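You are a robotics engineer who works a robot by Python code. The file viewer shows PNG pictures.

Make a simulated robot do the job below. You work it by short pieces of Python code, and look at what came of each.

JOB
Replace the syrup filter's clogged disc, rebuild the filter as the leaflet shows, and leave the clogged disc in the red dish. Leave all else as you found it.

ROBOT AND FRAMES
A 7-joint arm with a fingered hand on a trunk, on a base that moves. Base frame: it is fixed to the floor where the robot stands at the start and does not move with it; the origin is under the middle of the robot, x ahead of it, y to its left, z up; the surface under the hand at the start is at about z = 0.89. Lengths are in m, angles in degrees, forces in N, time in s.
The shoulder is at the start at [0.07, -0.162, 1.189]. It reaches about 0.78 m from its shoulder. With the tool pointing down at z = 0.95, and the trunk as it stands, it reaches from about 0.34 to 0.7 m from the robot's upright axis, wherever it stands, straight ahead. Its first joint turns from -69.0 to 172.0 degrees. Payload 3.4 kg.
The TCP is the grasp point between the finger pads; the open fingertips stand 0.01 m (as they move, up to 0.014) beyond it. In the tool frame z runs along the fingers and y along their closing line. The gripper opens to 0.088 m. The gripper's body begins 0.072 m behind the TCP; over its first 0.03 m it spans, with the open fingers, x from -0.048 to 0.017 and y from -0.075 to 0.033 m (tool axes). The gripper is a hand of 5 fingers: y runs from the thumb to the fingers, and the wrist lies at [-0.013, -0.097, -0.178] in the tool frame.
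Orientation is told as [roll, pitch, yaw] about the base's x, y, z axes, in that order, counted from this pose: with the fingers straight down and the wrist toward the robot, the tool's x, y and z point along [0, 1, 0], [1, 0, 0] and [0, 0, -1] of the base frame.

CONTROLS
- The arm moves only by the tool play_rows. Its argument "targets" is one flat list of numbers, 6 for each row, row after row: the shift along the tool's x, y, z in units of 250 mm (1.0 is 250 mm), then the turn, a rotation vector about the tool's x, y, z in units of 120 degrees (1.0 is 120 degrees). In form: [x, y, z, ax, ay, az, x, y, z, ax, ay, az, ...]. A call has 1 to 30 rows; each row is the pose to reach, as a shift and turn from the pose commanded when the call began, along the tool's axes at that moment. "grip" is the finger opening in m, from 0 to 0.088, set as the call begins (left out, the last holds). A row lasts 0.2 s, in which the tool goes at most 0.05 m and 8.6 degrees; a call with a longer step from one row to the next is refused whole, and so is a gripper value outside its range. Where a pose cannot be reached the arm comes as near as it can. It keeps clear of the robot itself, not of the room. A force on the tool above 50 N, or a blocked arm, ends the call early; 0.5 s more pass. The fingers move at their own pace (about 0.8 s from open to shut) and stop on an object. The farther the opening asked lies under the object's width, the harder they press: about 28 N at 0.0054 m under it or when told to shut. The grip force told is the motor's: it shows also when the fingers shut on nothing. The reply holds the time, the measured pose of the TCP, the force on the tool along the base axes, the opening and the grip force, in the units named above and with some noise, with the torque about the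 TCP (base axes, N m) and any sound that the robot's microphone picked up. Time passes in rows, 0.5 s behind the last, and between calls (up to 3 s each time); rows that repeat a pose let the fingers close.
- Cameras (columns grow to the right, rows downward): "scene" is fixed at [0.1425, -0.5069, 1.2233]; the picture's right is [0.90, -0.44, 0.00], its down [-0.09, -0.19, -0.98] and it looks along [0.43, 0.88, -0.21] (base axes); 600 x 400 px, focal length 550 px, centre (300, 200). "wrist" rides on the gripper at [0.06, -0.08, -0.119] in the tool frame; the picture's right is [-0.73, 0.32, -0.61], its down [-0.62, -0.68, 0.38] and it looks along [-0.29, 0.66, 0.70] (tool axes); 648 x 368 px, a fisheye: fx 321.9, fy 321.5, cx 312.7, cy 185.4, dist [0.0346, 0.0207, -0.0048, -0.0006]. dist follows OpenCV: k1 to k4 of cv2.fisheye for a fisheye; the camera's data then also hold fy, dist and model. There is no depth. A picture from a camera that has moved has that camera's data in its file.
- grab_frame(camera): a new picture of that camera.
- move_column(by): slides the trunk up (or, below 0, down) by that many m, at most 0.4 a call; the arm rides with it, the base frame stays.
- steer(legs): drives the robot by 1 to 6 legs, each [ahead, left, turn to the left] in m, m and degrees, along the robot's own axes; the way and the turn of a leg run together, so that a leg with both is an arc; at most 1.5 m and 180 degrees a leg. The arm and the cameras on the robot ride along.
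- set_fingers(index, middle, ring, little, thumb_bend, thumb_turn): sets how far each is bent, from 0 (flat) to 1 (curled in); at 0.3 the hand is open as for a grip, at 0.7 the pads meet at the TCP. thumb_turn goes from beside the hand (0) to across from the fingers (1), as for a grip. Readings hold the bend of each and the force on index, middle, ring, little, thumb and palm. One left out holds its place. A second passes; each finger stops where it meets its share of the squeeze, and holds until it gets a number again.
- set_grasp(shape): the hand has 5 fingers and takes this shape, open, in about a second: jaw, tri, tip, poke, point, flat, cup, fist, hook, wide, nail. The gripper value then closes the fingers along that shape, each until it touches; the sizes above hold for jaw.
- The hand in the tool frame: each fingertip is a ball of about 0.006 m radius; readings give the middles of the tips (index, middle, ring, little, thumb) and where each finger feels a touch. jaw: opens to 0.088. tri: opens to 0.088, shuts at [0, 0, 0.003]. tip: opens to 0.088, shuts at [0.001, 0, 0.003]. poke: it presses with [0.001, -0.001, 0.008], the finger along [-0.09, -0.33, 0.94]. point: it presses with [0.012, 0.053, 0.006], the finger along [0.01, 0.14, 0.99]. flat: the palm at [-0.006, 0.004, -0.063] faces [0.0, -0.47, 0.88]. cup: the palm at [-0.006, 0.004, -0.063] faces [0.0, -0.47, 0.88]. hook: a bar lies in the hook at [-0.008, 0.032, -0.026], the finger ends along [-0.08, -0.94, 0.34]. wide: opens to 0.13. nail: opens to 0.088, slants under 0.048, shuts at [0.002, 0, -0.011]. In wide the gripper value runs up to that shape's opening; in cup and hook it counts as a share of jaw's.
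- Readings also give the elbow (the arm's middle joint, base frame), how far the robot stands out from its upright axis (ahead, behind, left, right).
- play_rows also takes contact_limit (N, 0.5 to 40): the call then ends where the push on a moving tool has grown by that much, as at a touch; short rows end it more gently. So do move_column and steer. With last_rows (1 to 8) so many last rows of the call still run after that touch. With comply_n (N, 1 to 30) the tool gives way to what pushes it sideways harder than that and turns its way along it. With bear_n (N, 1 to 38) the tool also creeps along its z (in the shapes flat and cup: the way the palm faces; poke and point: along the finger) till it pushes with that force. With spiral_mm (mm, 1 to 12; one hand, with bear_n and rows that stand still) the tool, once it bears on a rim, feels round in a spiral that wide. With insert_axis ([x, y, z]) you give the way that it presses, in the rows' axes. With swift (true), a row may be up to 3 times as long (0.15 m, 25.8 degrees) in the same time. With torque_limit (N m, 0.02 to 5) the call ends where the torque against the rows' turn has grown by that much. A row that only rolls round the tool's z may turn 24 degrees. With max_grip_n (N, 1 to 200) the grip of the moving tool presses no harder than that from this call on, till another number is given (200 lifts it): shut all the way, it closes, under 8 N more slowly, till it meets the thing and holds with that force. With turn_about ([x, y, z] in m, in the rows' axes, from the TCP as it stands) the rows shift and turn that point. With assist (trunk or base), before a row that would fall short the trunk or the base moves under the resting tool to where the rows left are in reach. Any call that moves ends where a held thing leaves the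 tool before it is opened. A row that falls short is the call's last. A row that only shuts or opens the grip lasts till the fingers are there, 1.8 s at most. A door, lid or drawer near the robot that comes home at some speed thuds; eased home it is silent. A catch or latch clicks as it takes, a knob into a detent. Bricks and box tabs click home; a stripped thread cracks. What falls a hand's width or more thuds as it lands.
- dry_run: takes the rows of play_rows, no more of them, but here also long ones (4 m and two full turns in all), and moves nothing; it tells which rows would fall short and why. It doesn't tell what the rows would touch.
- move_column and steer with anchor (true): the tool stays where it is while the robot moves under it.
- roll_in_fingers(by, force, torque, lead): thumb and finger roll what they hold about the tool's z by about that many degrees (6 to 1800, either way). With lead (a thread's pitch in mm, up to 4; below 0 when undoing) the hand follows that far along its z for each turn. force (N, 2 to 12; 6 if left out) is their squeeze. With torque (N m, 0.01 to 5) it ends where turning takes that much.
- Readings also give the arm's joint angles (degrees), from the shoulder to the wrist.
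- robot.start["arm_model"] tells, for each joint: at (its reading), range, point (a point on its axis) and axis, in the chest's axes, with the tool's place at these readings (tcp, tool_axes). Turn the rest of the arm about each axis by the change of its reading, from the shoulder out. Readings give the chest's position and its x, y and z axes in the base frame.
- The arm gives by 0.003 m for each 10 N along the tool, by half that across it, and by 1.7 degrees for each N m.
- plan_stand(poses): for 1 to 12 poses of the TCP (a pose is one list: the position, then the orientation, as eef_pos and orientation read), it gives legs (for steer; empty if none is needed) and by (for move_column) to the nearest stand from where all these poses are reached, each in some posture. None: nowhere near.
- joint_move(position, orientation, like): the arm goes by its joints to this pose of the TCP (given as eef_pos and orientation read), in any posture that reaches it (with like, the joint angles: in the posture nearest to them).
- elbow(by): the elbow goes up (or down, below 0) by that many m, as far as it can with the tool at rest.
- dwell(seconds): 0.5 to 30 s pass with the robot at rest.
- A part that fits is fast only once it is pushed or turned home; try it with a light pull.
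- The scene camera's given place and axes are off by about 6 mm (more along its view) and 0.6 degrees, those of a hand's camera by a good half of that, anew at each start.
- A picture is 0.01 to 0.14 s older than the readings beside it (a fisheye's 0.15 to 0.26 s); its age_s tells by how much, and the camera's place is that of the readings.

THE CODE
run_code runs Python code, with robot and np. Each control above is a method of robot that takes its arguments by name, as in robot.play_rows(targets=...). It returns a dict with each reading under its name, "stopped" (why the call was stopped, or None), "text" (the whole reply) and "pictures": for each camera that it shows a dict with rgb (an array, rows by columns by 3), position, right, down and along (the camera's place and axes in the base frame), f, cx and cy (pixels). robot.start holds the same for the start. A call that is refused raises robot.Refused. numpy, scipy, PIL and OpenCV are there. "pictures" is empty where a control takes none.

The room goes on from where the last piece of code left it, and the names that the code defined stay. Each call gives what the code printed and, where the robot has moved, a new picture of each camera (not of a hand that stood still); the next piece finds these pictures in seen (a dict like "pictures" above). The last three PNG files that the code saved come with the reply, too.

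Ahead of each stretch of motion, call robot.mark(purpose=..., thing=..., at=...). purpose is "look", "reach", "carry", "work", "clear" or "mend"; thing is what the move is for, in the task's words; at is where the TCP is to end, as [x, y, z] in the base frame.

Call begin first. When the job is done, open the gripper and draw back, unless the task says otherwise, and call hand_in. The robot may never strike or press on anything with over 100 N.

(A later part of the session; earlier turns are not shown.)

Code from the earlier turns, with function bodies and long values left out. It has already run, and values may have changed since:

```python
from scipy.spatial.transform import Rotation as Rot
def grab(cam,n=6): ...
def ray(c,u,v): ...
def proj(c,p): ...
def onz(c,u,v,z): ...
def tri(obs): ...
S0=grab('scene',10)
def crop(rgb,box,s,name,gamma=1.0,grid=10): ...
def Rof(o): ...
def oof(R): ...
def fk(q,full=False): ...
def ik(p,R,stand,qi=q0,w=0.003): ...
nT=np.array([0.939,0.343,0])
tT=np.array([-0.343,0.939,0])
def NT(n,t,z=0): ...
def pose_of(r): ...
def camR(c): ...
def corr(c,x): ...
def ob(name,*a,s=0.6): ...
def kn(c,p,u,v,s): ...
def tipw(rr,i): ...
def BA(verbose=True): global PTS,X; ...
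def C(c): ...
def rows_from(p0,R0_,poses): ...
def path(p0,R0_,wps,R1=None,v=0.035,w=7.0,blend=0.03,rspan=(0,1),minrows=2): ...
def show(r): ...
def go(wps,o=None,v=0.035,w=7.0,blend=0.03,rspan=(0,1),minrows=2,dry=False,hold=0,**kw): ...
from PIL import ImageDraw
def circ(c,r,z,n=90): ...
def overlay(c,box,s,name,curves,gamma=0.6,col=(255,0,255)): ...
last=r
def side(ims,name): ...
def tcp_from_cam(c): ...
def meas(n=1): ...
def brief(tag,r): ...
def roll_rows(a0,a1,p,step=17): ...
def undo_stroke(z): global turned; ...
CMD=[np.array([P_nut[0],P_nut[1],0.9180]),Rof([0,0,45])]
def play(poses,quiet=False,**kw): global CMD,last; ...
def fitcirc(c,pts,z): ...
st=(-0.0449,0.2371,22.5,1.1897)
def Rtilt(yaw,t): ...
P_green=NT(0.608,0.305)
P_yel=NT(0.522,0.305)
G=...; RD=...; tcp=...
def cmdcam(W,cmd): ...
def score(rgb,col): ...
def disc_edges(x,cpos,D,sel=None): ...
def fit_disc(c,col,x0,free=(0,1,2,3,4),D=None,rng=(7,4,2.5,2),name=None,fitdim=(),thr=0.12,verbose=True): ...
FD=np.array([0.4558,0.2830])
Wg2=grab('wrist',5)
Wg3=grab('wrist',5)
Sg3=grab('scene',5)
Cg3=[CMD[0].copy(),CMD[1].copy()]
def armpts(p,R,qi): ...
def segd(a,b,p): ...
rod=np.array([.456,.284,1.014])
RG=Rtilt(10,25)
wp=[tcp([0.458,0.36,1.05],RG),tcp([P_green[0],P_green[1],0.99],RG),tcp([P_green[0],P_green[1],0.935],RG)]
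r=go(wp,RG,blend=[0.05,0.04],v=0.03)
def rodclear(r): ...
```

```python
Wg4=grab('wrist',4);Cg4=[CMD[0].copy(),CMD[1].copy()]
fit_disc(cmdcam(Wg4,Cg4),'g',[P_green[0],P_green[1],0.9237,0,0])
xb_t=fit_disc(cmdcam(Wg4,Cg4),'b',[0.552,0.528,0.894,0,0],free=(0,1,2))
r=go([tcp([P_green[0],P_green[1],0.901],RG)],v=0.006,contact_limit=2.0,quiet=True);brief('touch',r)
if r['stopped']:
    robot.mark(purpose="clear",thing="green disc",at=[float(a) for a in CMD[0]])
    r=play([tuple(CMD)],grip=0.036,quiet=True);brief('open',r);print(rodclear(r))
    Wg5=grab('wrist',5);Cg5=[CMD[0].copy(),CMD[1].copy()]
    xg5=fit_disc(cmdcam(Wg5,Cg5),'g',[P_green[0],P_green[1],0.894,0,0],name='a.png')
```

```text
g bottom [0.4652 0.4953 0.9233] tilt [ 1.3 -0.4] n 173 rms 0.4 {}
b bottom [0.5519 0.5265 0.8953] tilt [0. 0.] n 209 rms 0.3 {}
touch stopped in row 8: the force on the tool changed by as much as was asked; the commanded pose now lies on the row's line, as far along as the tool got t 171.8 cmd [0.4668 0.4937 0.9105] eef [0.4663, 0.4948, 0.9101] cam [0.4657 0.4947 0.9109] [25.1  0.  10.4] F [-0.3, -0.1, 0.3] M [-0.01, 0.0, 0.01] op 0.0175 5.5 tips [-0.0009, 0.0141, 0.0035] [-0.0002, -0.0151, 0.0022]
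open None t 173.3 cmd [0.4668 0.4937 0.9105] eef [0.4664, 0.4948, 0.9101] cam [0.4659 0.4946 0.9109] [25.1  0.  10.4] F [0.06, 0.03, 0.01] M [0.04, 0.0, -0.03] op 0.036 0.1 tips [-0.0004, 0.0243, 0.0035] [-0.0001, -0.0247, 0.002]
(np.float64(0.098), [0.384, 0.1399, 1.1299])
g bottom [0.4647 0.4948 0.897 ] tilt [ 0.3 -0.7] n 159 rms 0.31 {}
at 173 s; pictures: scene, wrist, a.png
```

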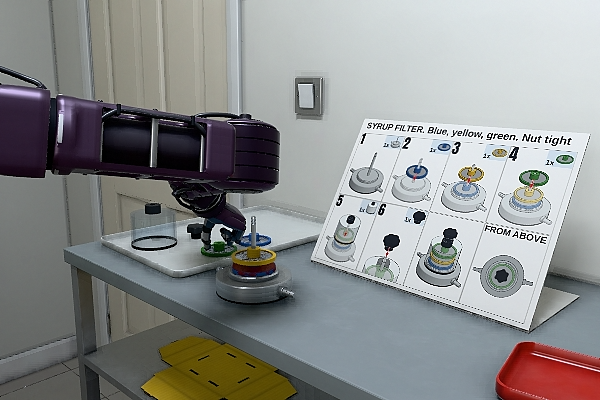

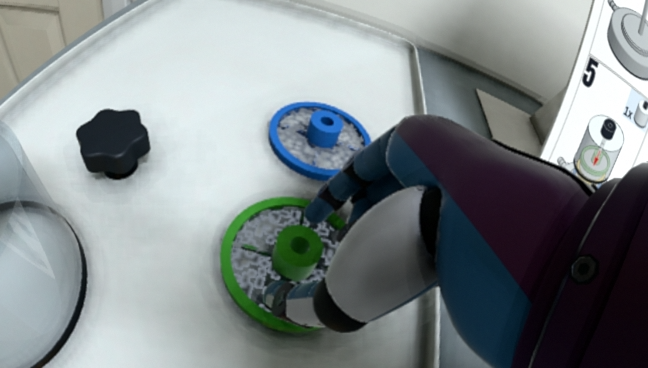

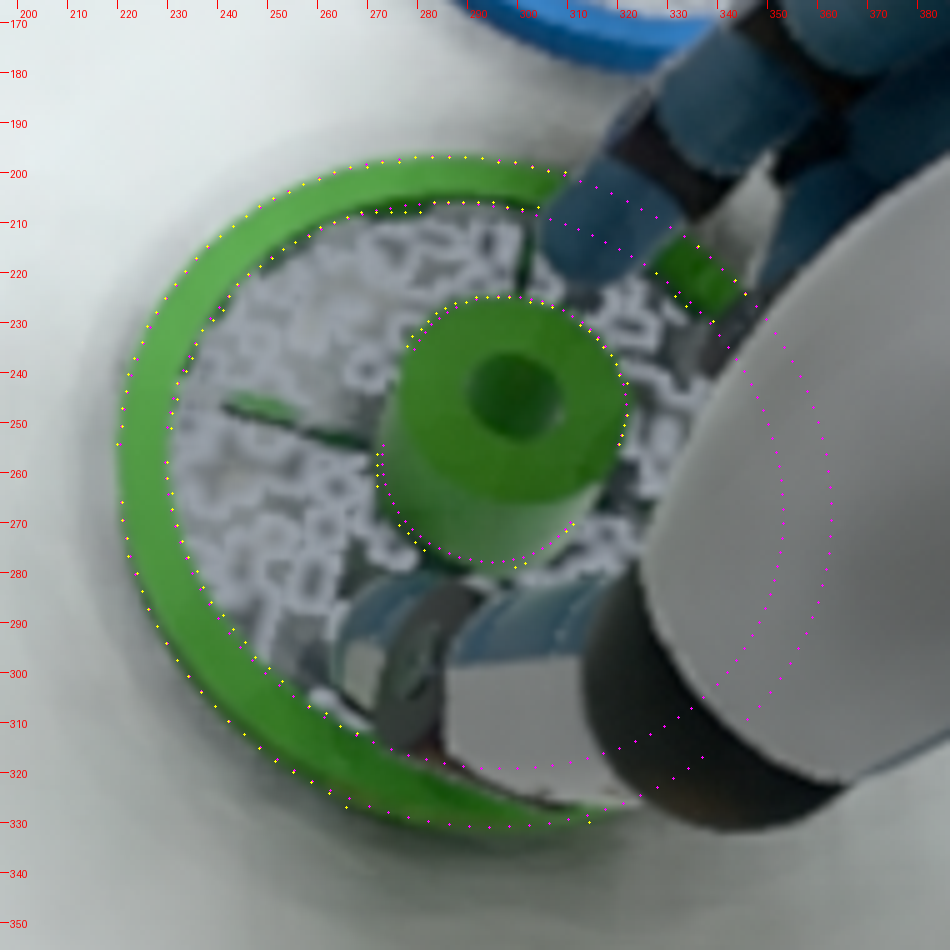

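```python
def here_tip(): return CMD[0]+CMD[1]@G
def to_rod(z,grip=0.036):
    h=here_tip()
    wp=[tcp([h[0],h[1],0.99],CMD[1]),tcp([FD[0],FD[1]+0.06,1.055],RD),tcp([FD[0],FD[1],1.06],RD),tcp([FD[0],FD[1],z],RD)]
    return go(wp,RD,blend=[0.05,0.04,0.028],rspan=(0.1,0.65),v=0.03,grip=grip,quiet=True)
robot.mark(purpose="reach",thing="yellow disc",at=[float(a) for a in tcp([*FD,0.956],RD)])
r=to_rod(0.957);brief('at yellow',r)
Wy1=grab('wrist',5);Sy1=grab('scene',5);Cy1=[CMD[0].copy(),CMD[1].copy()]
xy1=fit_disc(cmdcam(Wy1,Cy1),'y',[0.4557,0.2833,0.9445,0,0],name='a.png')
crop(Sy1['rgb'],(210,190,310,290),8,'c.png',0.6)
```

```text
at yellow None t 177.1 cmd [0.4565 0.2819 0.9597] eef [0.4545, 0.2821, 0.9601] cam [0.455  0.2829 0.9606] [25.  -0.  20.2] F [0.3, -0.8, 3.3] M [0.02, 0.02, 0.01] op 0.0362 0.0 tips [-0.0004, 0.0243, 0.0035] [-0.0001, -0.0247, 0.002]
y bottom [0.4538 0.2812 0.9437] tilt [ 0.2 -0.5] n 151 rms 0.35 {}
at 177 s; pictures: scene, wrist, a.png, c.png
```

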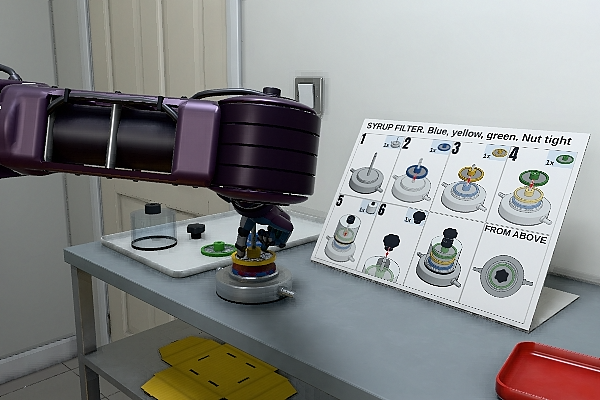

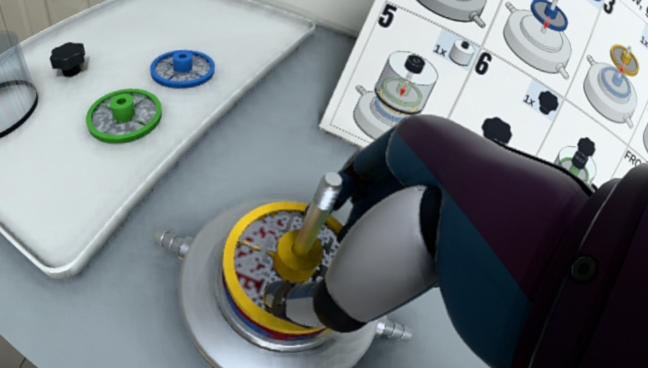

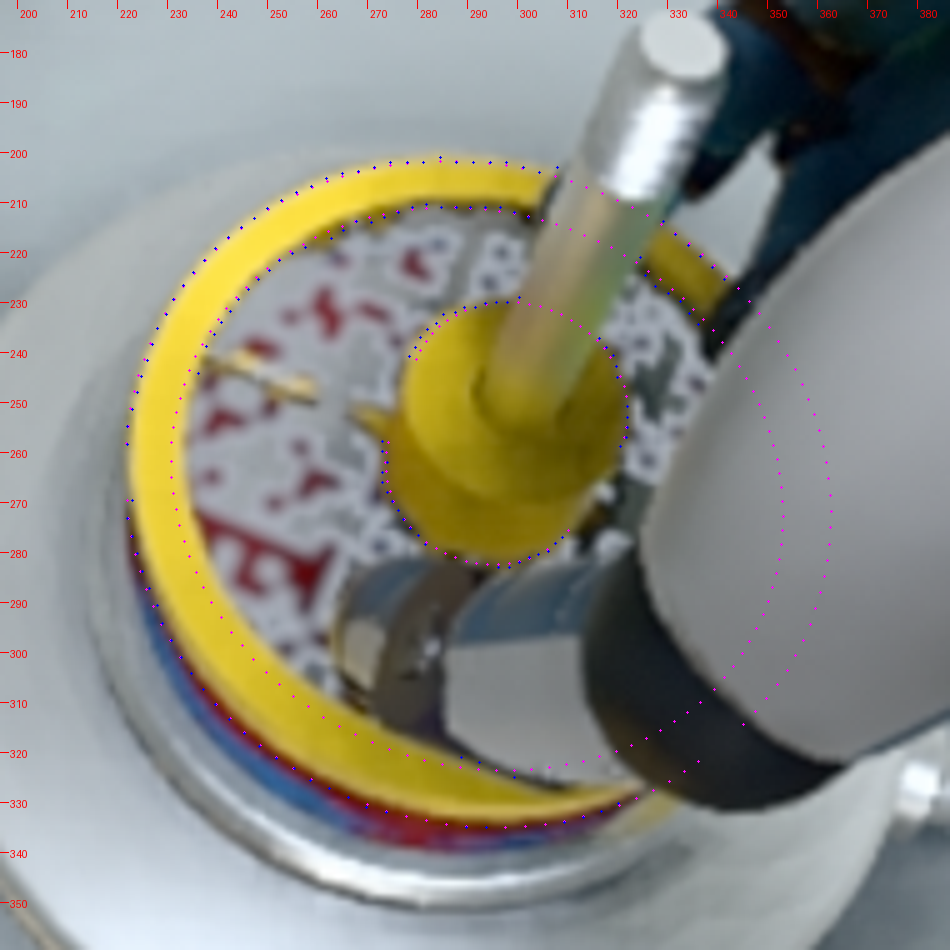

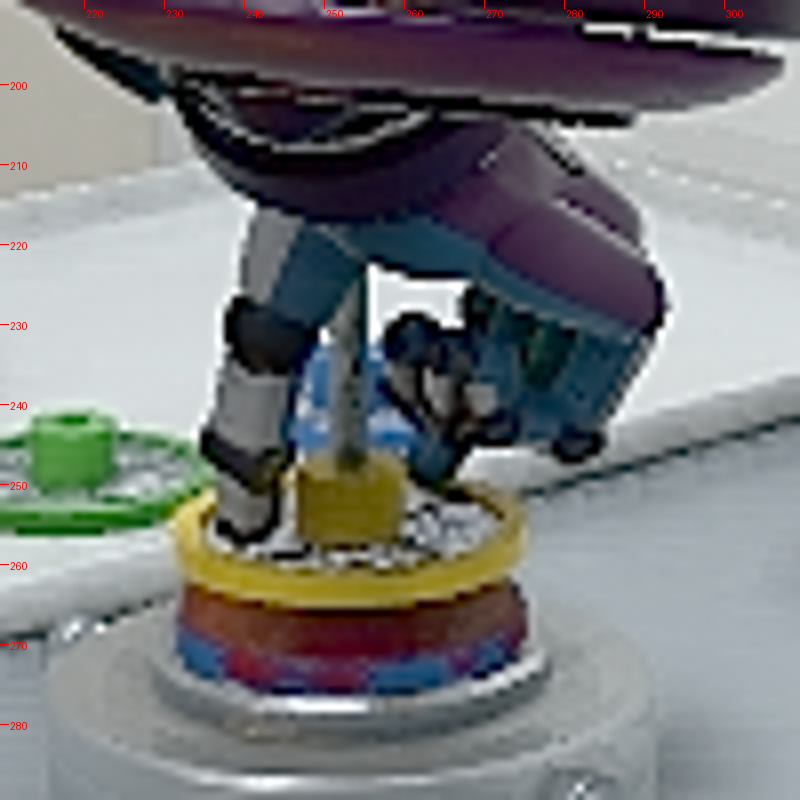

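```python
W=grab('wrist',3);print(W['age_s']);fit_disc(cmdcam(W,Cy1),'y',xy1)
r=robot.dwell(seconds=0.5);last=r;brief('dwell',r);print(r['finger forces'])
Wy1=grab('wrist',5);print(Wy1['age_s'])
xy1=fit_disc(cmdcam(Wy1,Cy1),'y',xy1,name='a.png')
print(r['joint angles'],r['chest position'])
```

```text
0.192
y bottom [0.4538 0.2813 0.9438] tilt [ 0.2 -0.4] n 150 rms 0.37 {}
dwell None t 177.6 cmd [0.4565 0.2819 0.9597] eef [0.4543, 0.282, 0.96] cam [0.4549 0.2827 0.9605] [25.  -0.  20.2] F [0.04, -0.31, 2.86] M [0.0, 0.04, 0.02] op 0.0363 0.2 tips [-0.0004, 0.0243, 0.0035] [-0.0001, -0.0247, 0.002]
[1.0, 0.0, 0.0, 0.0, 1.8, 0.0]
0.2
y bottom [0.4537 0.2815 0.9488] tilt [ 0.2 -1.3] n 148 rms 0.39 {}
[85.9, 65.8, -99.5, 122.9, -129.0, 44.9, -96.3] [-0.0457, 0.2337, 1.1832]
at 178 s; pictures: scene, wrist, a.png
```

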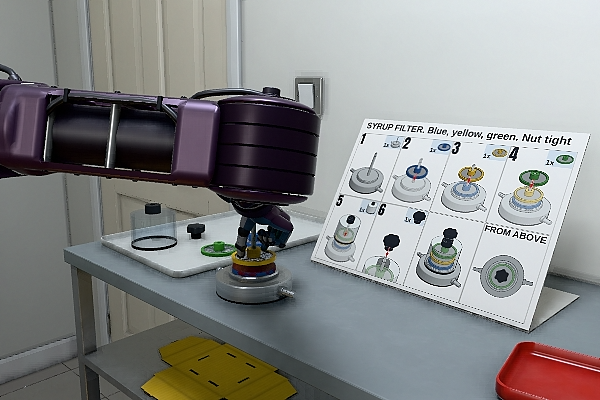

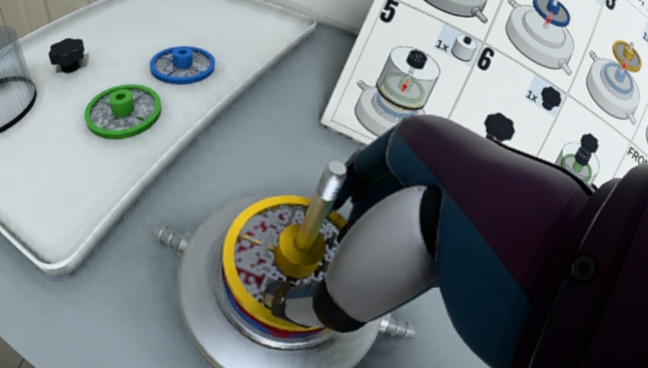

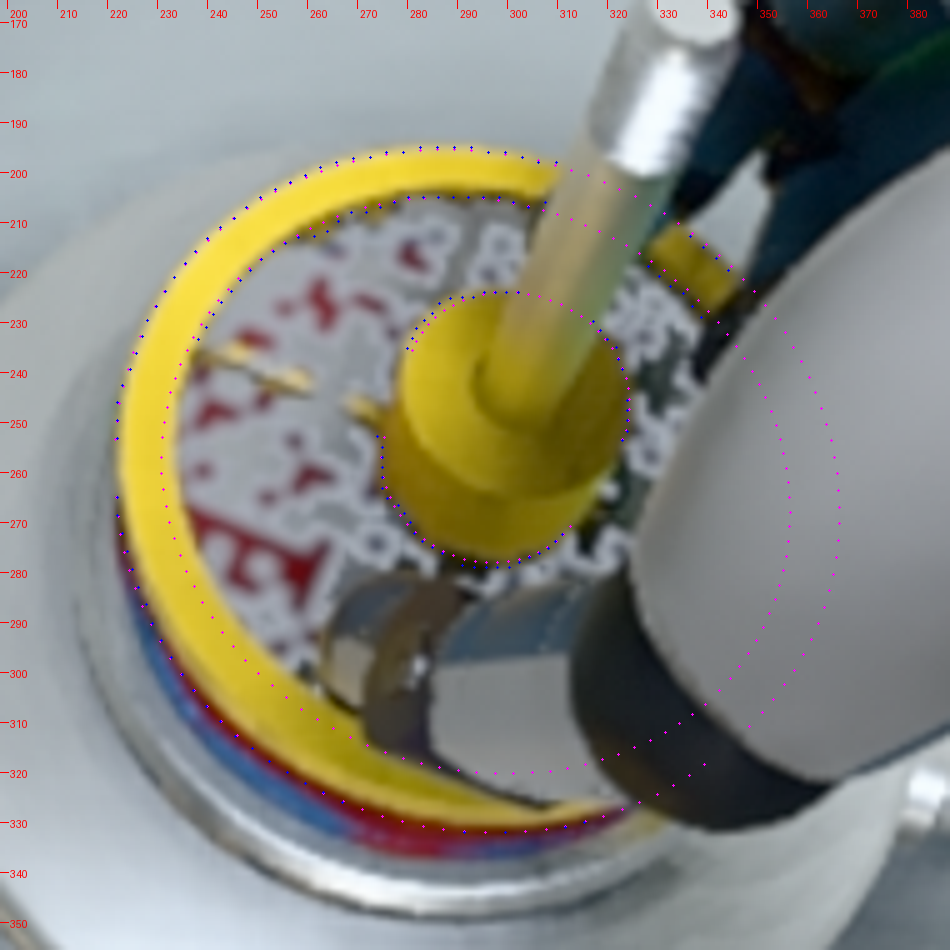

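```python
FD=np.array([0.4551,0.2820])
r=play([(tcp([*FD,0.959],RD),RD)]*6,grip=0,max_grip_n=9)
Wy2=grab('wrist',5);Sy2=grab('scene',5);Cy2=[CMD[0].copy(),CMD[1].copy()]
xy2=fit_disc(cmdcam(Wy2,Cy2),'y',xy1,name='a.png')
side([crop(W['rgb'],(140,150,430,368),3,None,0.7) for W in (Wg2,Wy2)],'b.png')
```

```text
time: 179.2 | eef_pos: [0.4547, 0.2821, 0.9624] | orientation: [24.9, 0.1, 20.2] | ft_force: [1.6, 1.7, -0.4] | mean force: [0.63, 0.5, 0.25] | moment: [0.0, 0.0, -0.02] | opening: 0.0184 | grasp_force: 8.6 | bend: [0.62, 0.97, 0.98, 0.99, 0.61, 1.0] | finger forces: [8.5, 0.0, 0.0, 0.0, 6.7, 0.1] | fingertips: [[0.0001, 0.0141, 0.0027], [-0.0072, -0.0034, -0.0441], [-0.0211, -0.0062, -0.0498], [-0.0306, -0.0067, -0.0556], [0.0, -0.0149, 0.0017]] | touch: [[0.0013, 0.0118, 0.0048], -, -, -, [-0.0011, -0.0096, 0.0026]] | joint angles: [86.1, 66.0, -99.4, 123.1, -128.7, 45.1, -96.5] | joints allow a turn about the tool's z of: [140.0, -20.0]
y bottom [0.4545 0.281  0.9472] tilt [1.3 1.1] n 151 rms 0.53 {}
at 179 s; pictures: scene, wrist, a.png, b.png
```

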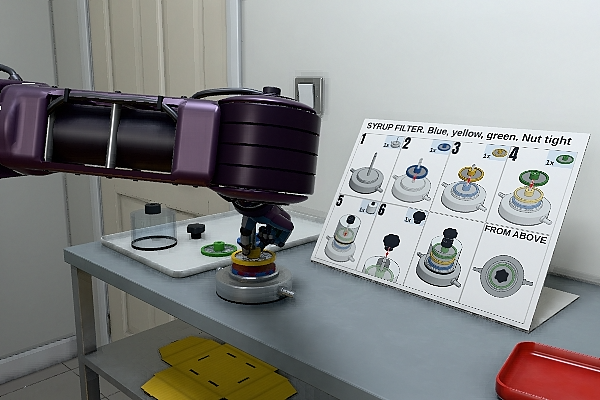

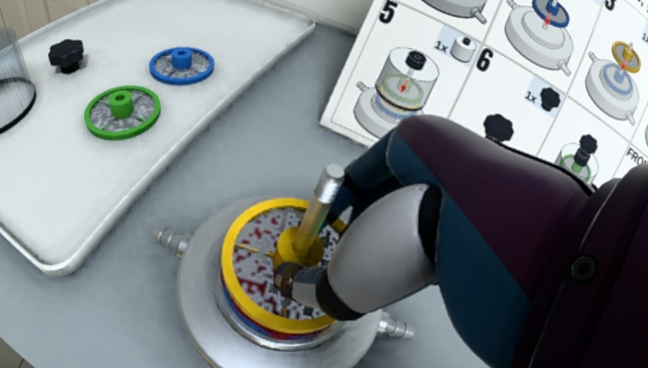

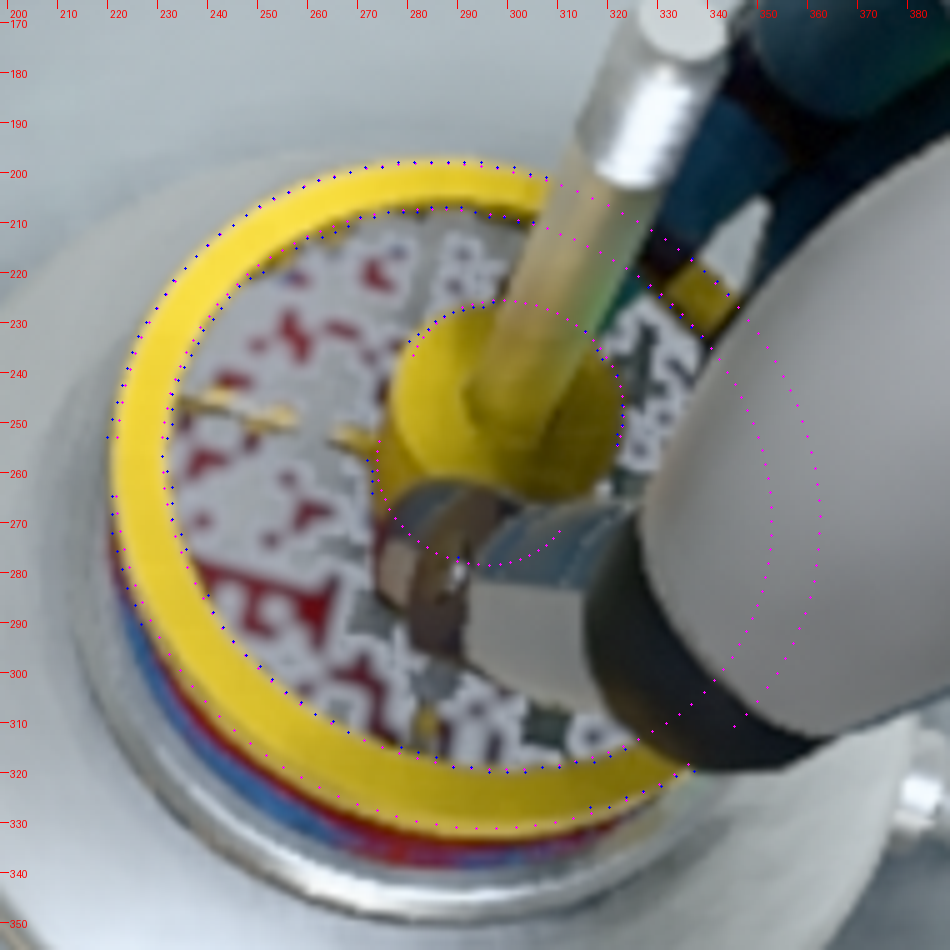

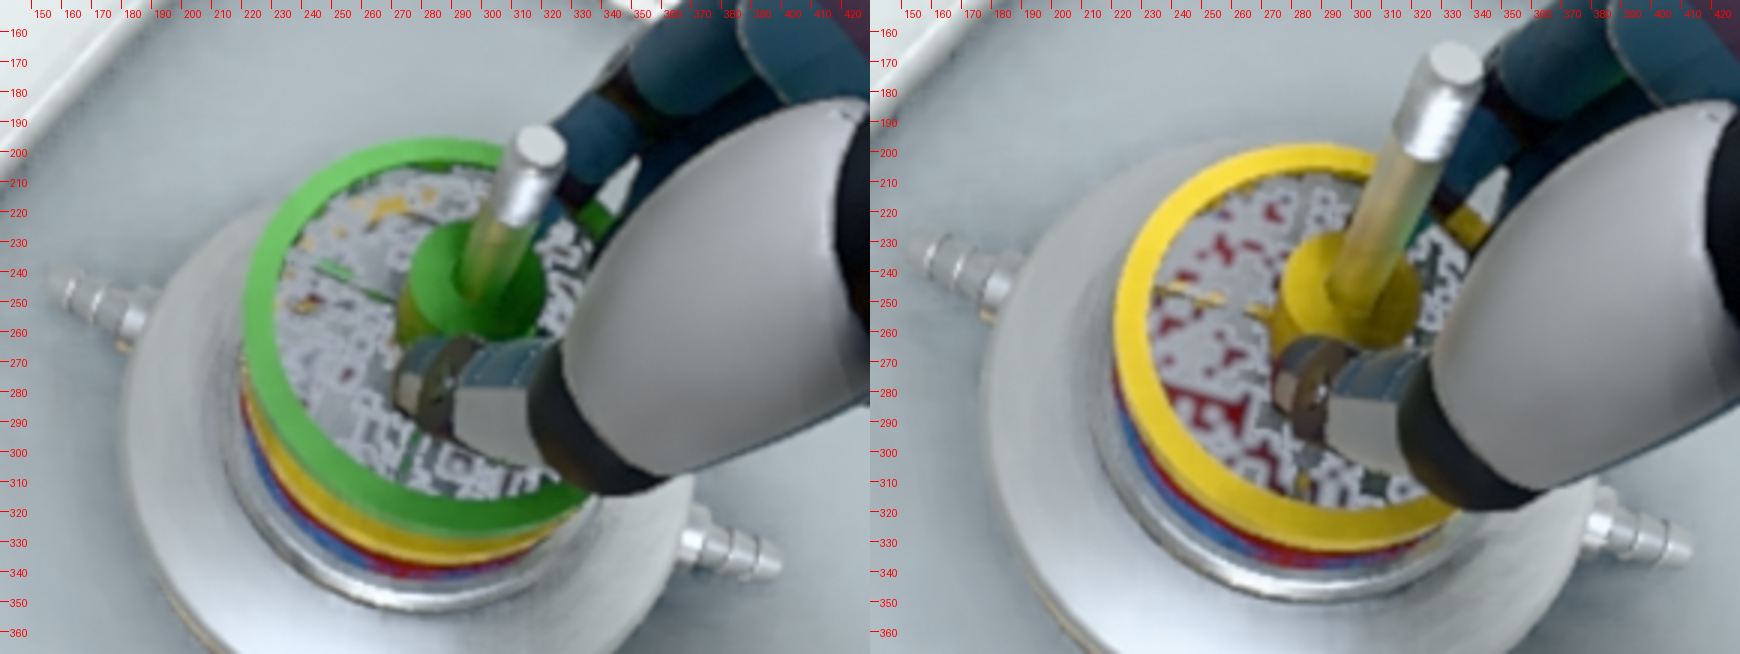

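```python
RY=Rtilt(15,25)
robot.mark(purpose="carry",thing="yellow disc, to the tray",at=[float(a) for a in tcp([P_yel[0],P_yel[1],0.908],RY)])
def offrod(P,R1,zend):
    a=path(*CMD,[tcp([*FD,1.04],RD)],None,v=0.014)
    b=path(a[-1][0],RD,[tcp([*FD,1.056],RD),tcp([FD[0]*.6+P[0]*.4,FD[1]*.6+P[1]*.4,1.056],RD),tcp([P[0],P[1],zend+0.07],R1),tcp([P[0],P[1],zend],R1)],R1,v=0.03,blend=[0.015,0.04,0.04],rspan=(0.1,0.85))
    return a+b
ps=offrod(P_yel,RY,0.92);print(len(ps),robot.dry_run(targets=rows_from(*CMD,ps))['text'][:80])
r=play(ps+[ps[-1]]);print(rodclear(r))
Wy4=grab('wrist',4);Cy4=[CMD[0].copy(),CMD[1].copy()];Sy4=grab('scene',5)
fit_disc(cmdcam(Wy4,Cy4),'y',[P_yel[0],P_yel[1],0.908,0,0])
crop(Sy4['rgb'],(150,200,310,310),7,'c.png',0.7)
```

```text
21 every row is in reach
fingertips at the last pose, as now bent (base frame): [[0
time: 183.9 | eef_pos: [0.3857, 0.4653, 0.9231] | orientation: [25.3, -0.1, 15.3] | ft_force: [0.1, 0.4, 0.4] | moment: [0.0, 0.02, 0.02] | opening: 0.0168 | grasp_force: 9.2 | bend: [0.62, 1.0, 1.0, 1.0, 0.63, 1.0] | finger forces: [7.6, 0.1, 0.0, 0.1, 7.5, 0.0] | fingertips: [[0.0001, 0.0141, 0.0027], [-0.0069, -0.0025, -0.0499], [-0.0207, -0.004, -0.0552], [-0.0311, -0.0055, -0.0594], [0.0012, -0.0139, 0.002]] | touch: [[0.0016, 0.0102, 0.0028], -, -, -, [-0.0001, -0.0098, 0.0023]] | joint angles: [81.7, 28.1, -102.0, 116.2, -148.1, 67.0, -60.6] | joints allow a turn about the tool's z of: [360.0, -140.0]
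(np.float64(0.134), [0.3878, 0.1108, 1.1345])
y bottom [0.3846 0.4648 0.9085] tilt [0.7 1.1] n 156 rms 0.35 {}
at 184 s; pictures: scene, wrist, c.png
```

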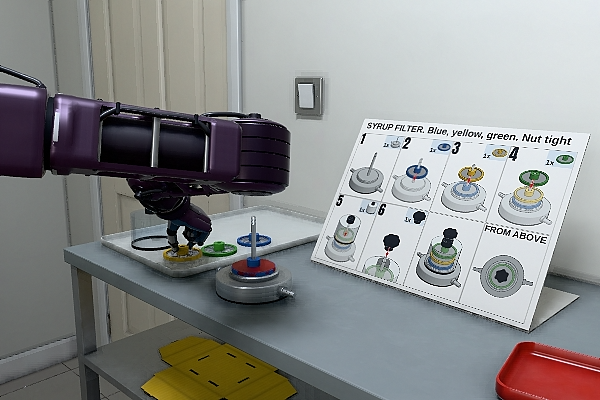

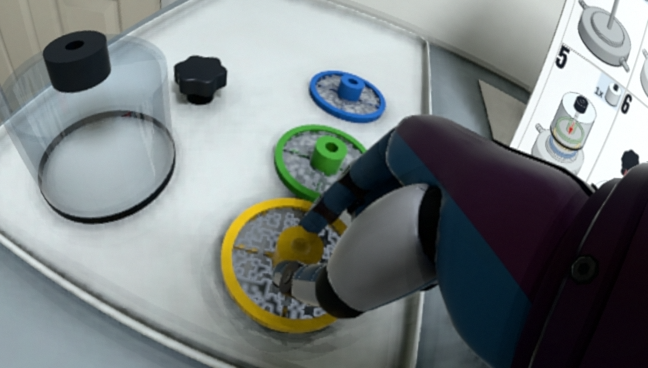

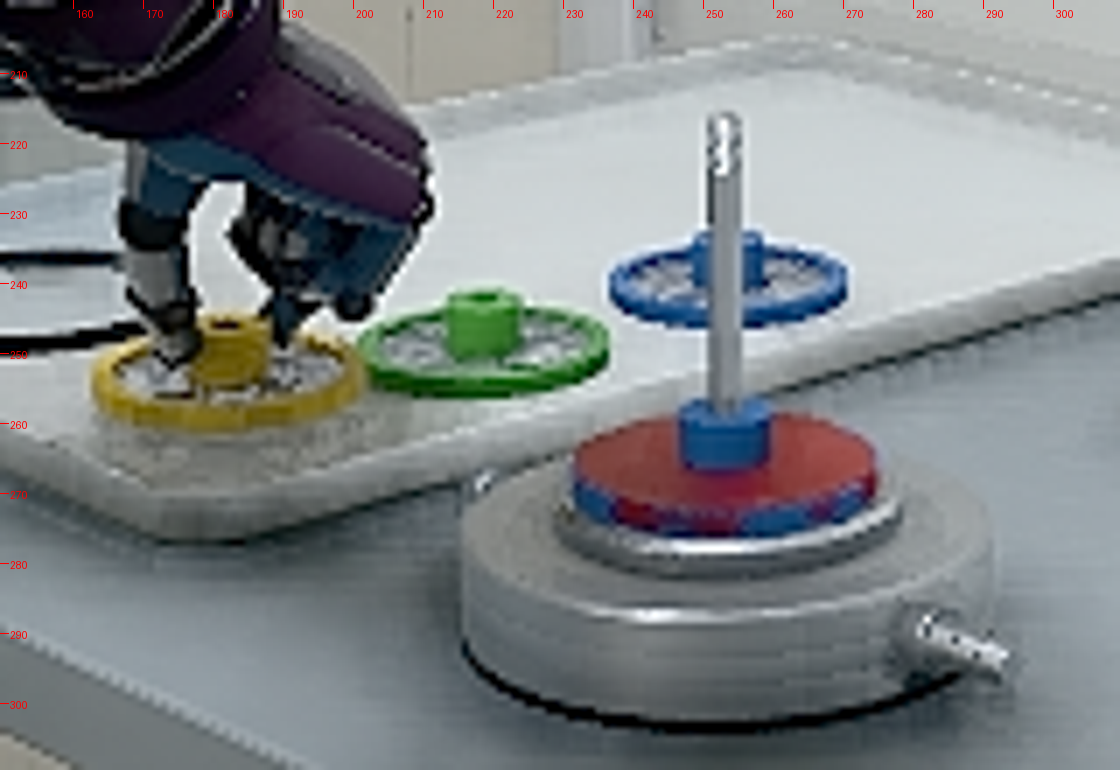

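```python
r=go([tcp([P_yel[0],P_yel[1],0.902],RY)],v=0.005,contact_limit=2.0,quiet=True);brief('touch',r)
if r['stopped']:
    robot.mark(purpose="clear",thing="yellow disc",at=[float(a) for a in CMD[0]])
    r=play([tuple(CMD)],grip=0.036,quiet=True);brief('open',r)
    Wy5=grab('wrist',5);Cy5=[CMD[0].copy(),CMD[1].copy()]
    xy5=fit_disc(cmdcam(Wy5,Cy5),'y',[P_yel[0],P_yel[1],0.896,0,0])
    xg6=fit_disc(cmdcam(Wy5,Cy5),'g',xg5,free=(0,1,2))
    crop(Wy5['rgb'],(0,20,240,230),4,'b.png',0.9)
    robot.mark(purpose="reach",thing="clogged blue disc",at=[float(a) for a in tcp([*FD,0.942],RD)])
    r=to_rod(0.963);brief('over blue',r)
    r=go([tcp([*FD,0.942],RD)],v=0.006,contact_limit=1.8,hold=2)
    Wc1=grab('wrist',5);Sc1=grab('scene',5);Cc1=[CMD[0].copy(),CMD[1].copy()]
    crop(Wc1['rgb'],(190,100,430,368),4,'a.png',0.6)
    crop(Sc1['rgb'],(210,200,310,300),8,'c.png',0.6)
```

```text
touch stopped in row 5: the force on the tool changed by as much as was asked; the commanded pose now lies on the row's line, as far along as the tool got t 185.4 cmd [0.3862 0.4643 0.9112] eef [0.3855, 0.4654, 0.9108] cam [0.3851 0.4662 0.9115] [25.2 -0.1 15.3] F [0.2, -0.5, 0.9] M [0.01, 0.0, 0.01] op 0.0187 9.1 tips [0.0001, 0.0141, 0.0027] [-0.0002, -0.0137, 0.0024]
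open None t 186.9 cmd [0.3862 0.4643 0.9112] eef [0.3847, 0.465, 0.9124] cam [0.3844 0.4641 0.9116] [25.3 -0.1 15.3] F [0.0, -0.17, 0.24] M [0.01, 0.01, 0.01] op 0.0359 0.1 tips [-0.0002, 0.0244, 0.0025] [-0.0003, -0.0246, 0.003]
y bottom [0.3843 0.464  0.8978] tilt [0.1 0.1] n 161 rms 0.42 {}
g bottom [0.4661 0.4944 0.8955] tilt [ 0.3 -0.7] n 182 rms 0.3 {}
over blue None t 190.6 cmd [0.4558 0.2809 0.9657] eef [0.4561, 0.2822, 0.9659] cam [0.4561 0.282  0.965 ] [24.9  0.1 20.2] F [-0.4, 0.1, -0.4] M [0.01, -0.01, 0.02] op 0.0358 0.0 tips [-0.0002, 0.0244, 0.0025] [-0.0005, -0.024, 0.0024]
time: 192.2 | eef_pos: [0.4562, 0.2823, 0.9454] | orientation: [25.0, 0.1, 20.3] | ft_force: [0.1, -0.3, 0.5] | mean force: [0.27, 0.02, 0.17] | moment: [-0.05, 0.0, -0.02] | opening: 0.0358 | grasp_force: 0.0 | bend: [0.53, 0.93, 0.95, 0.96, 0.55, 1.0] | finger forces: [0.1, 0.1, 0.1, 0.0, 0.0, 0.0] | fingertips: [[-0.0002, 0.0244, 0.0025], [-0.0067, -0.0028, -0.0404], [-0.0203, -0.0057, -0.0469], [-0.0298, -0.0067, -0.0522], [-0.0005, -0.024, 0.0024]] | joint angles: [83.8, 65.5, -100.6, 122.1, -132.3, 43.2, -94.8] | joints allow a turn about the tool's z of: [150.0, -20.0]
at 192 s; pictures: scene, wrist, b.png, a.png, c.png
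```

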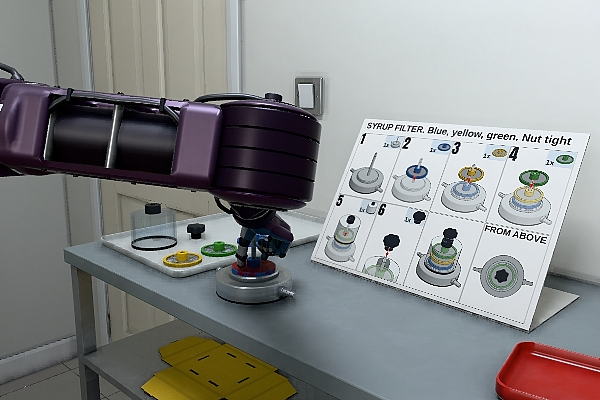

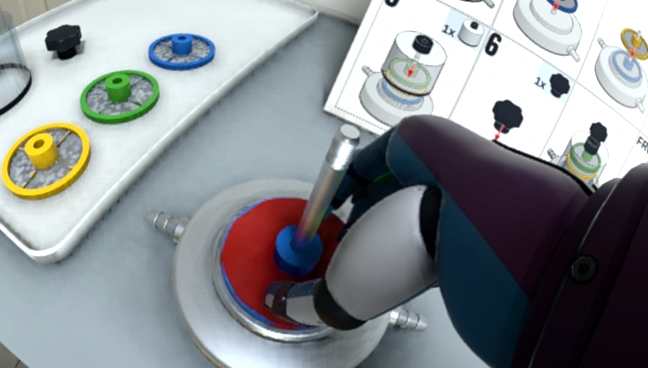

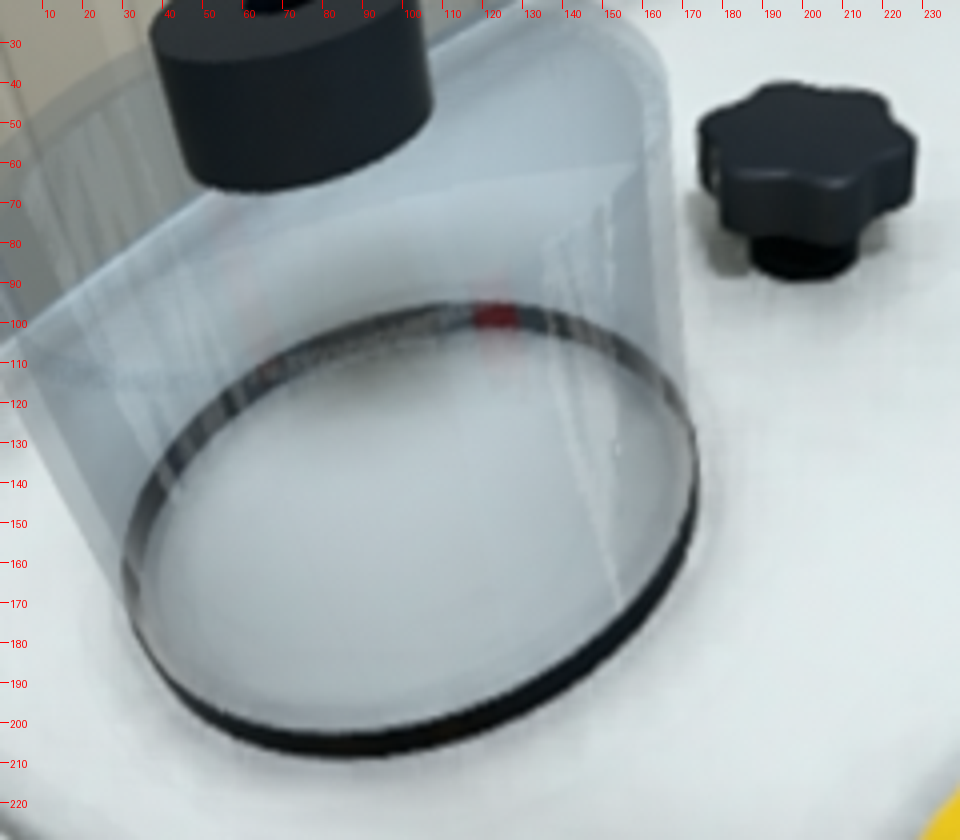

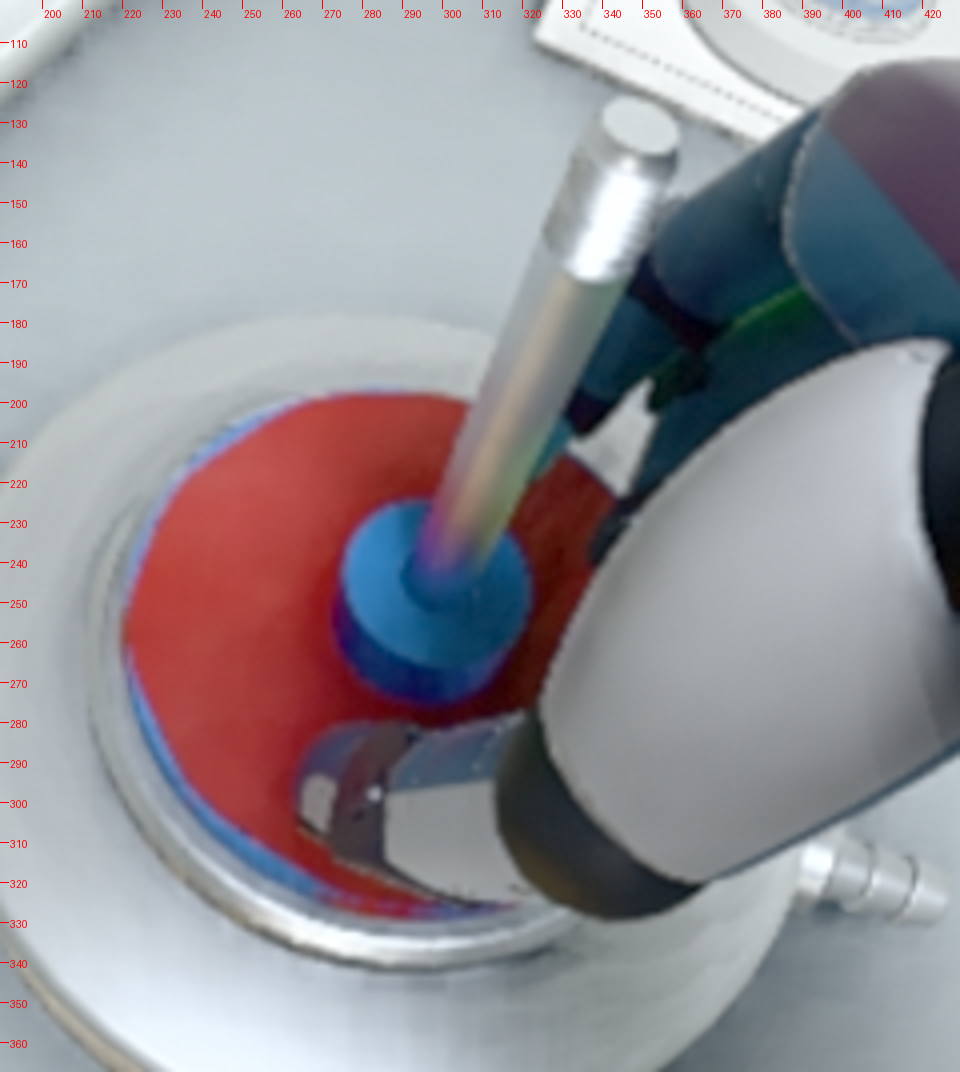

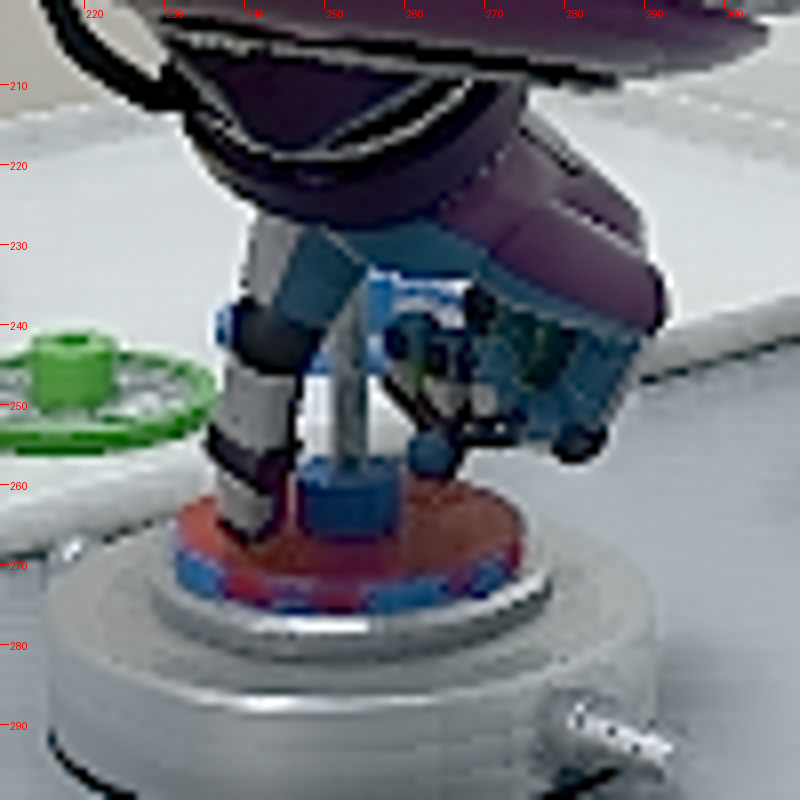

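```python
r=play([tuple(CMD)]*5,grip=0,max_grip_n=9)
Wc2=grab('wrist',5);Cc2=[CMD[0].copy(),CMD[1].copy()]
for n,(u,v) in dict(farleft=(521,343),far2=(560,349),far3=(598,357),left=(507,360),nearleft=(496,381),near=(503,392)).items():
    print(n,[ (lambda p:(round(p@nT,3),round(p@tT,3)))(onz(C(S0),u,v,z)) for z in (0.905,0.92)])
P_dish=NT(0.54,-0.375)
robot.mark(purpose="carry",thing="clogged disc, to the red dish",at=[P_dish[0],P_dish[1],0.912])
r=go([tcp([*FD,0.957],RD)],v=0.005,hold=2,contact_limit=5)
crop(S0['rgb'],(470,320,600,400),7,'a.png',0.8)
Wc3=grab('wrist',5);crop(Wc3['rgb'],(190,100,430,368),4,'b.png',0.6)
```

```text
time: 194.2 | eef_pos: [0.4565, 0.2822, 0.9456] | orientation: [24.9, 0.0, 20.3] | ft_force: [0.3, -0.4, 0.7] | mean force: [0.31, -0.34, 0.05] | moment: [-0.02, 0.02, 0.01] | opening: 0.0149 | grasp_force: 3.8 | bend: [0.6, 0.99, 1.0, 1.0, 0.64, 1.0] | finger forces: [4.5, 0.1, 0.0, 0.0, 4.3, 0.0] | fingertips: [[0.0002, 0.016, 0.0039], [-0.007, -0.0024, -0.0466], [-0.0211, -0.0047, -0.0516], [-0.03, -0.0061, -0.0574], [0.0002, -0.0142, 0.0039]] | touch: [[0.001, 0.0121, 0.0035], -, -, -, [0.0014, -0.0101, 0.0025]] | joint angles: [83.9, 65.5, -100.6, 122.1, -132.3, 43.2, -94.8] | joints allow a turn about the tool's z of: [150.0, -20.0]
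farleft [(np.float64(0.609), np.float64(-0.293)), (np.float64(0.579), np.float64(-0.304))]
far2 [(np.float64(0.627), np.float64(-0.334)), (np.float64(0.595), np.float64(-0.343))]
far3 [(np.float64(0.637), np.float64(-0.373)), (np.float64(0.605), np.float64(-0.381))]
left [(np.float64(0.555), np.float64(-0.298)), (np.float64(0.527), np.float64(-0.309))]
nearleft [(np.float64(0.502), np.float64(-0.309)), (np.float64(0.476), np.float64(-0.319))]
near [(np.float64(0.486), np.float64(-0.324)), (np.float64(0.461), np.float64(-0.334))]
time: 195.6 | eef_pos: [0.4556, 0.2802, 0.9608] | orientation: [24.9, 0.0, 20.3] | ft_force: [0.6, -0.2, -0.9] | mean force: [0.14, 0.14, 0.37] | moment: [-0.01, -0.01, 0.04] | opening: 0.015 | grasp_force: 3.7 | bend: [0.6, 0.99, 1.0, 1.0, 0.64, 1.0] | finger forces: [4.3, 0.1, 0.1, 0.1, 3.7, 0.1] | fingertips: [[0.0002, 0.016, 0.0039], [-0.007, -0.0024, -0.0466], [-0.0211, -0.0047, -0.0516], [-0.03, -0.0061, -0.0574], [0.0002, -0.0142, 0.0039]] | touch: [[0.0011, 0.011, 0.0037], -, -, -, [0.0016, -0.0087, 0.0028]] | joint angles: [85.9, 66.1, -99.8, 123.0, -129.2, 44.7, -96.3] | joints allow a turn about the tool's z of: [140.0, -20.0]
at 196 s; pictures: scene, wrist, a.png, b.png
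```

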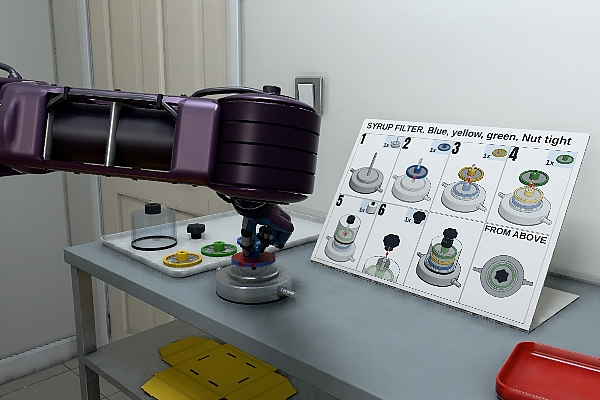

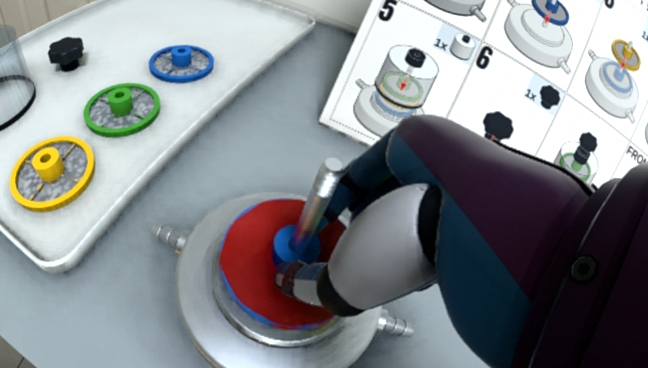

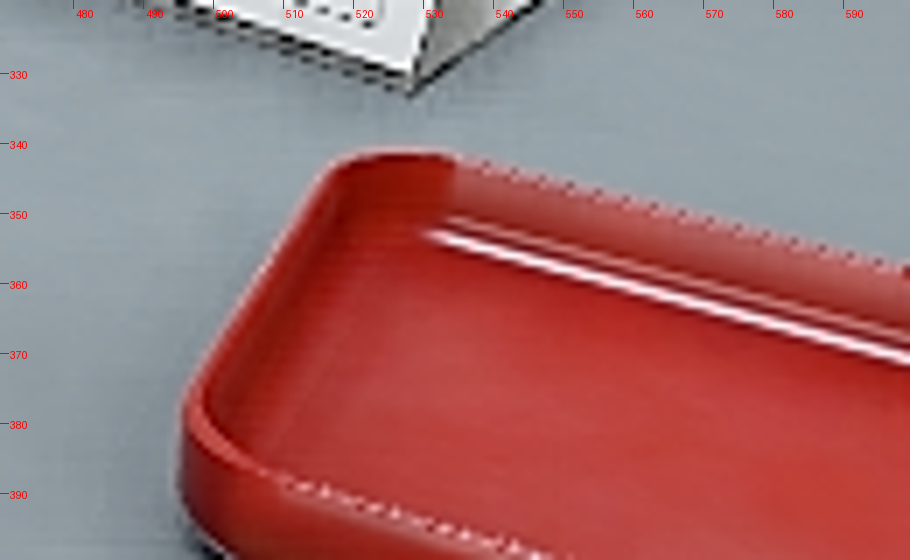

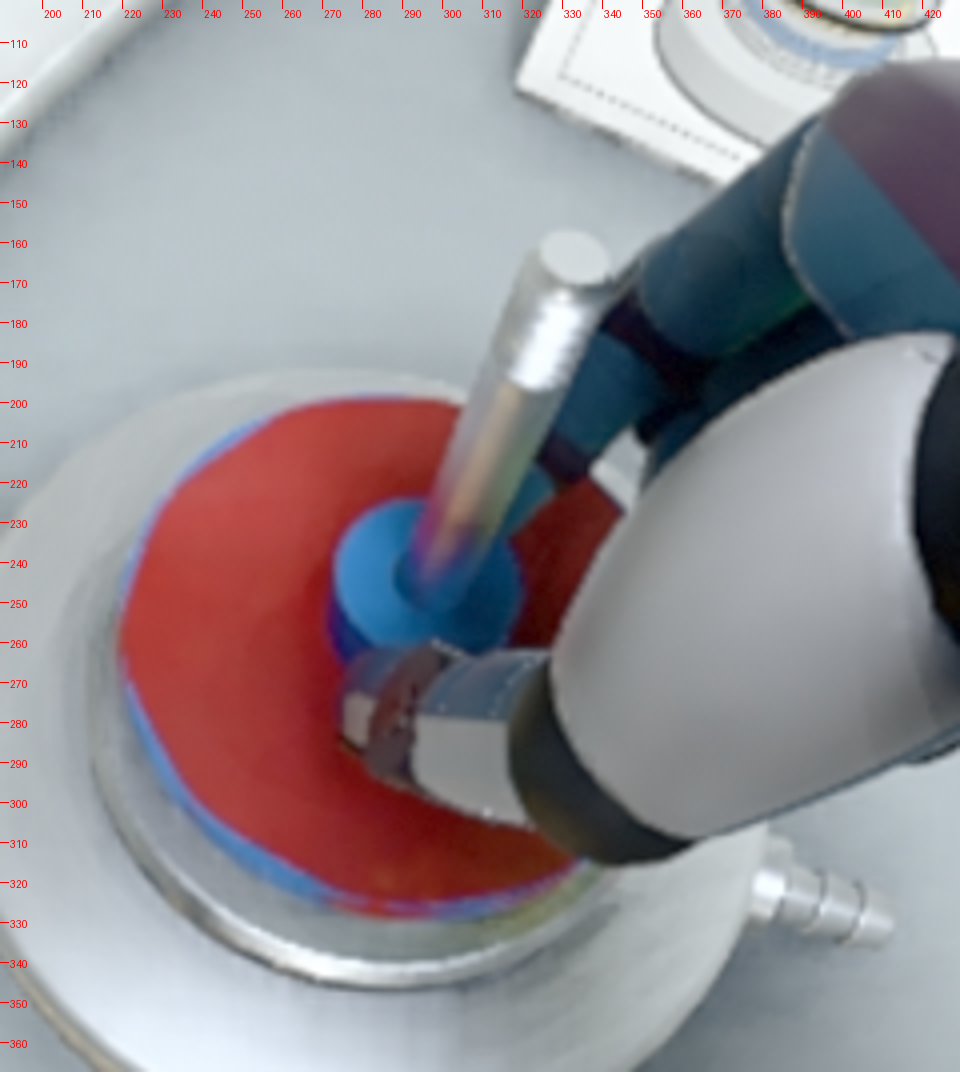

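```python
P_dish=NT(0.553,-0.368);RDI=Rtilt(-32,25)
robot.mark(purpose="carry",thing="clogged disc, to the red dish",at=[float(a) for a in tcp([P_dish[0],P_dish[1],0.908],RDI)])
a=path(*CMD,[tcp([*FD,1.04],RD)],None,v=0.016)
b=path(a[-1][0],RD,[tcp([*FD,1.057],RD),tcp([FD[0]*.6+P_dish[0]*.4,FD[1]*.6+P_dish[1]*.4,1.057],RD),tcp([P_dish[0],P_dish[1],1.01],RDI),tcp([P_dish[0],P_dish[1],0.945],RDI)],RDI,v=0.04,blend=[0.015,0.06,0.04],rspan=(0.05,0.9))
ps=a+b;d=robot.dry_run(targets=rows_from(*CMD,ps))['text'];print(len(ps),d[:300])
if d.startswith('every'):
    r=play(ps+[ps[-1]]);print(r['elbow'])
    Wd=grab('wrist',4);Cd=[CMD[0].copy(),CMD[1].copy()];Sd=grab('scene',3)
    im=crop(Wd['rgb'],(100,100,500,368),3,None,0.8);dr=ImageDraw.Draw(im)
    for x,y in (proj(cmdcam(Wd,Cd),circ(P_dish,.035,.895))-[100,100]+.5)*3: dr.ellipse([x-1,y-1,x+1,y+1],fill=(0,255,0))
    im.save('a.png')
```

```text
25 every row is in reach
fingertips at the last pose, as now bent (base frame): [[0.66, -0.163, 0.945], [0.629, -0.177, 0.988], [0.62, -0.188, 0.986], [0.613, -0.197, 0.987], [0.634, -0.148, 0.945]]
time: 201.9 | eef_pos: [0.6436, -0.1564, 0.9475] | orientation: [24.9, -0.3, -31.7] | ft_force: [0.2, -0.4, 0.7] | moment: [0.0, -0.01, -0.03] | opening: 0.0168 | grasp_force: 3.7 | bend: [0.62, 0.99, 1.0, 1.0, 0.64, 1.0] | finger forces: [4.0, 0.0, 0.0, 0.0, 3.7, 0.0] | fingertips: [[-0.0004, 0.0138, 0.0028], [-0.0075, -0.0023, -0.0465], [-0.0214, -0.0053, -0.0534], [-0.03, -0.0061, -0.0574], [0.0002, -0.0142, 0.0039]] | touch: [[0.0015, 0.0115, 0.0045], -, -, -, [0.0012, -0.0102, 0.0037]] | joint angles: [83.2, 81.1, -100.9, 57.1, -81.4, 30.9, -142.2] | joints allow a turn about the tool's z of: [60.0, 0.0]
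[0.262, -0.1341, 1.1702]
at 202 s; pictures: scene, wrist, a.png
```

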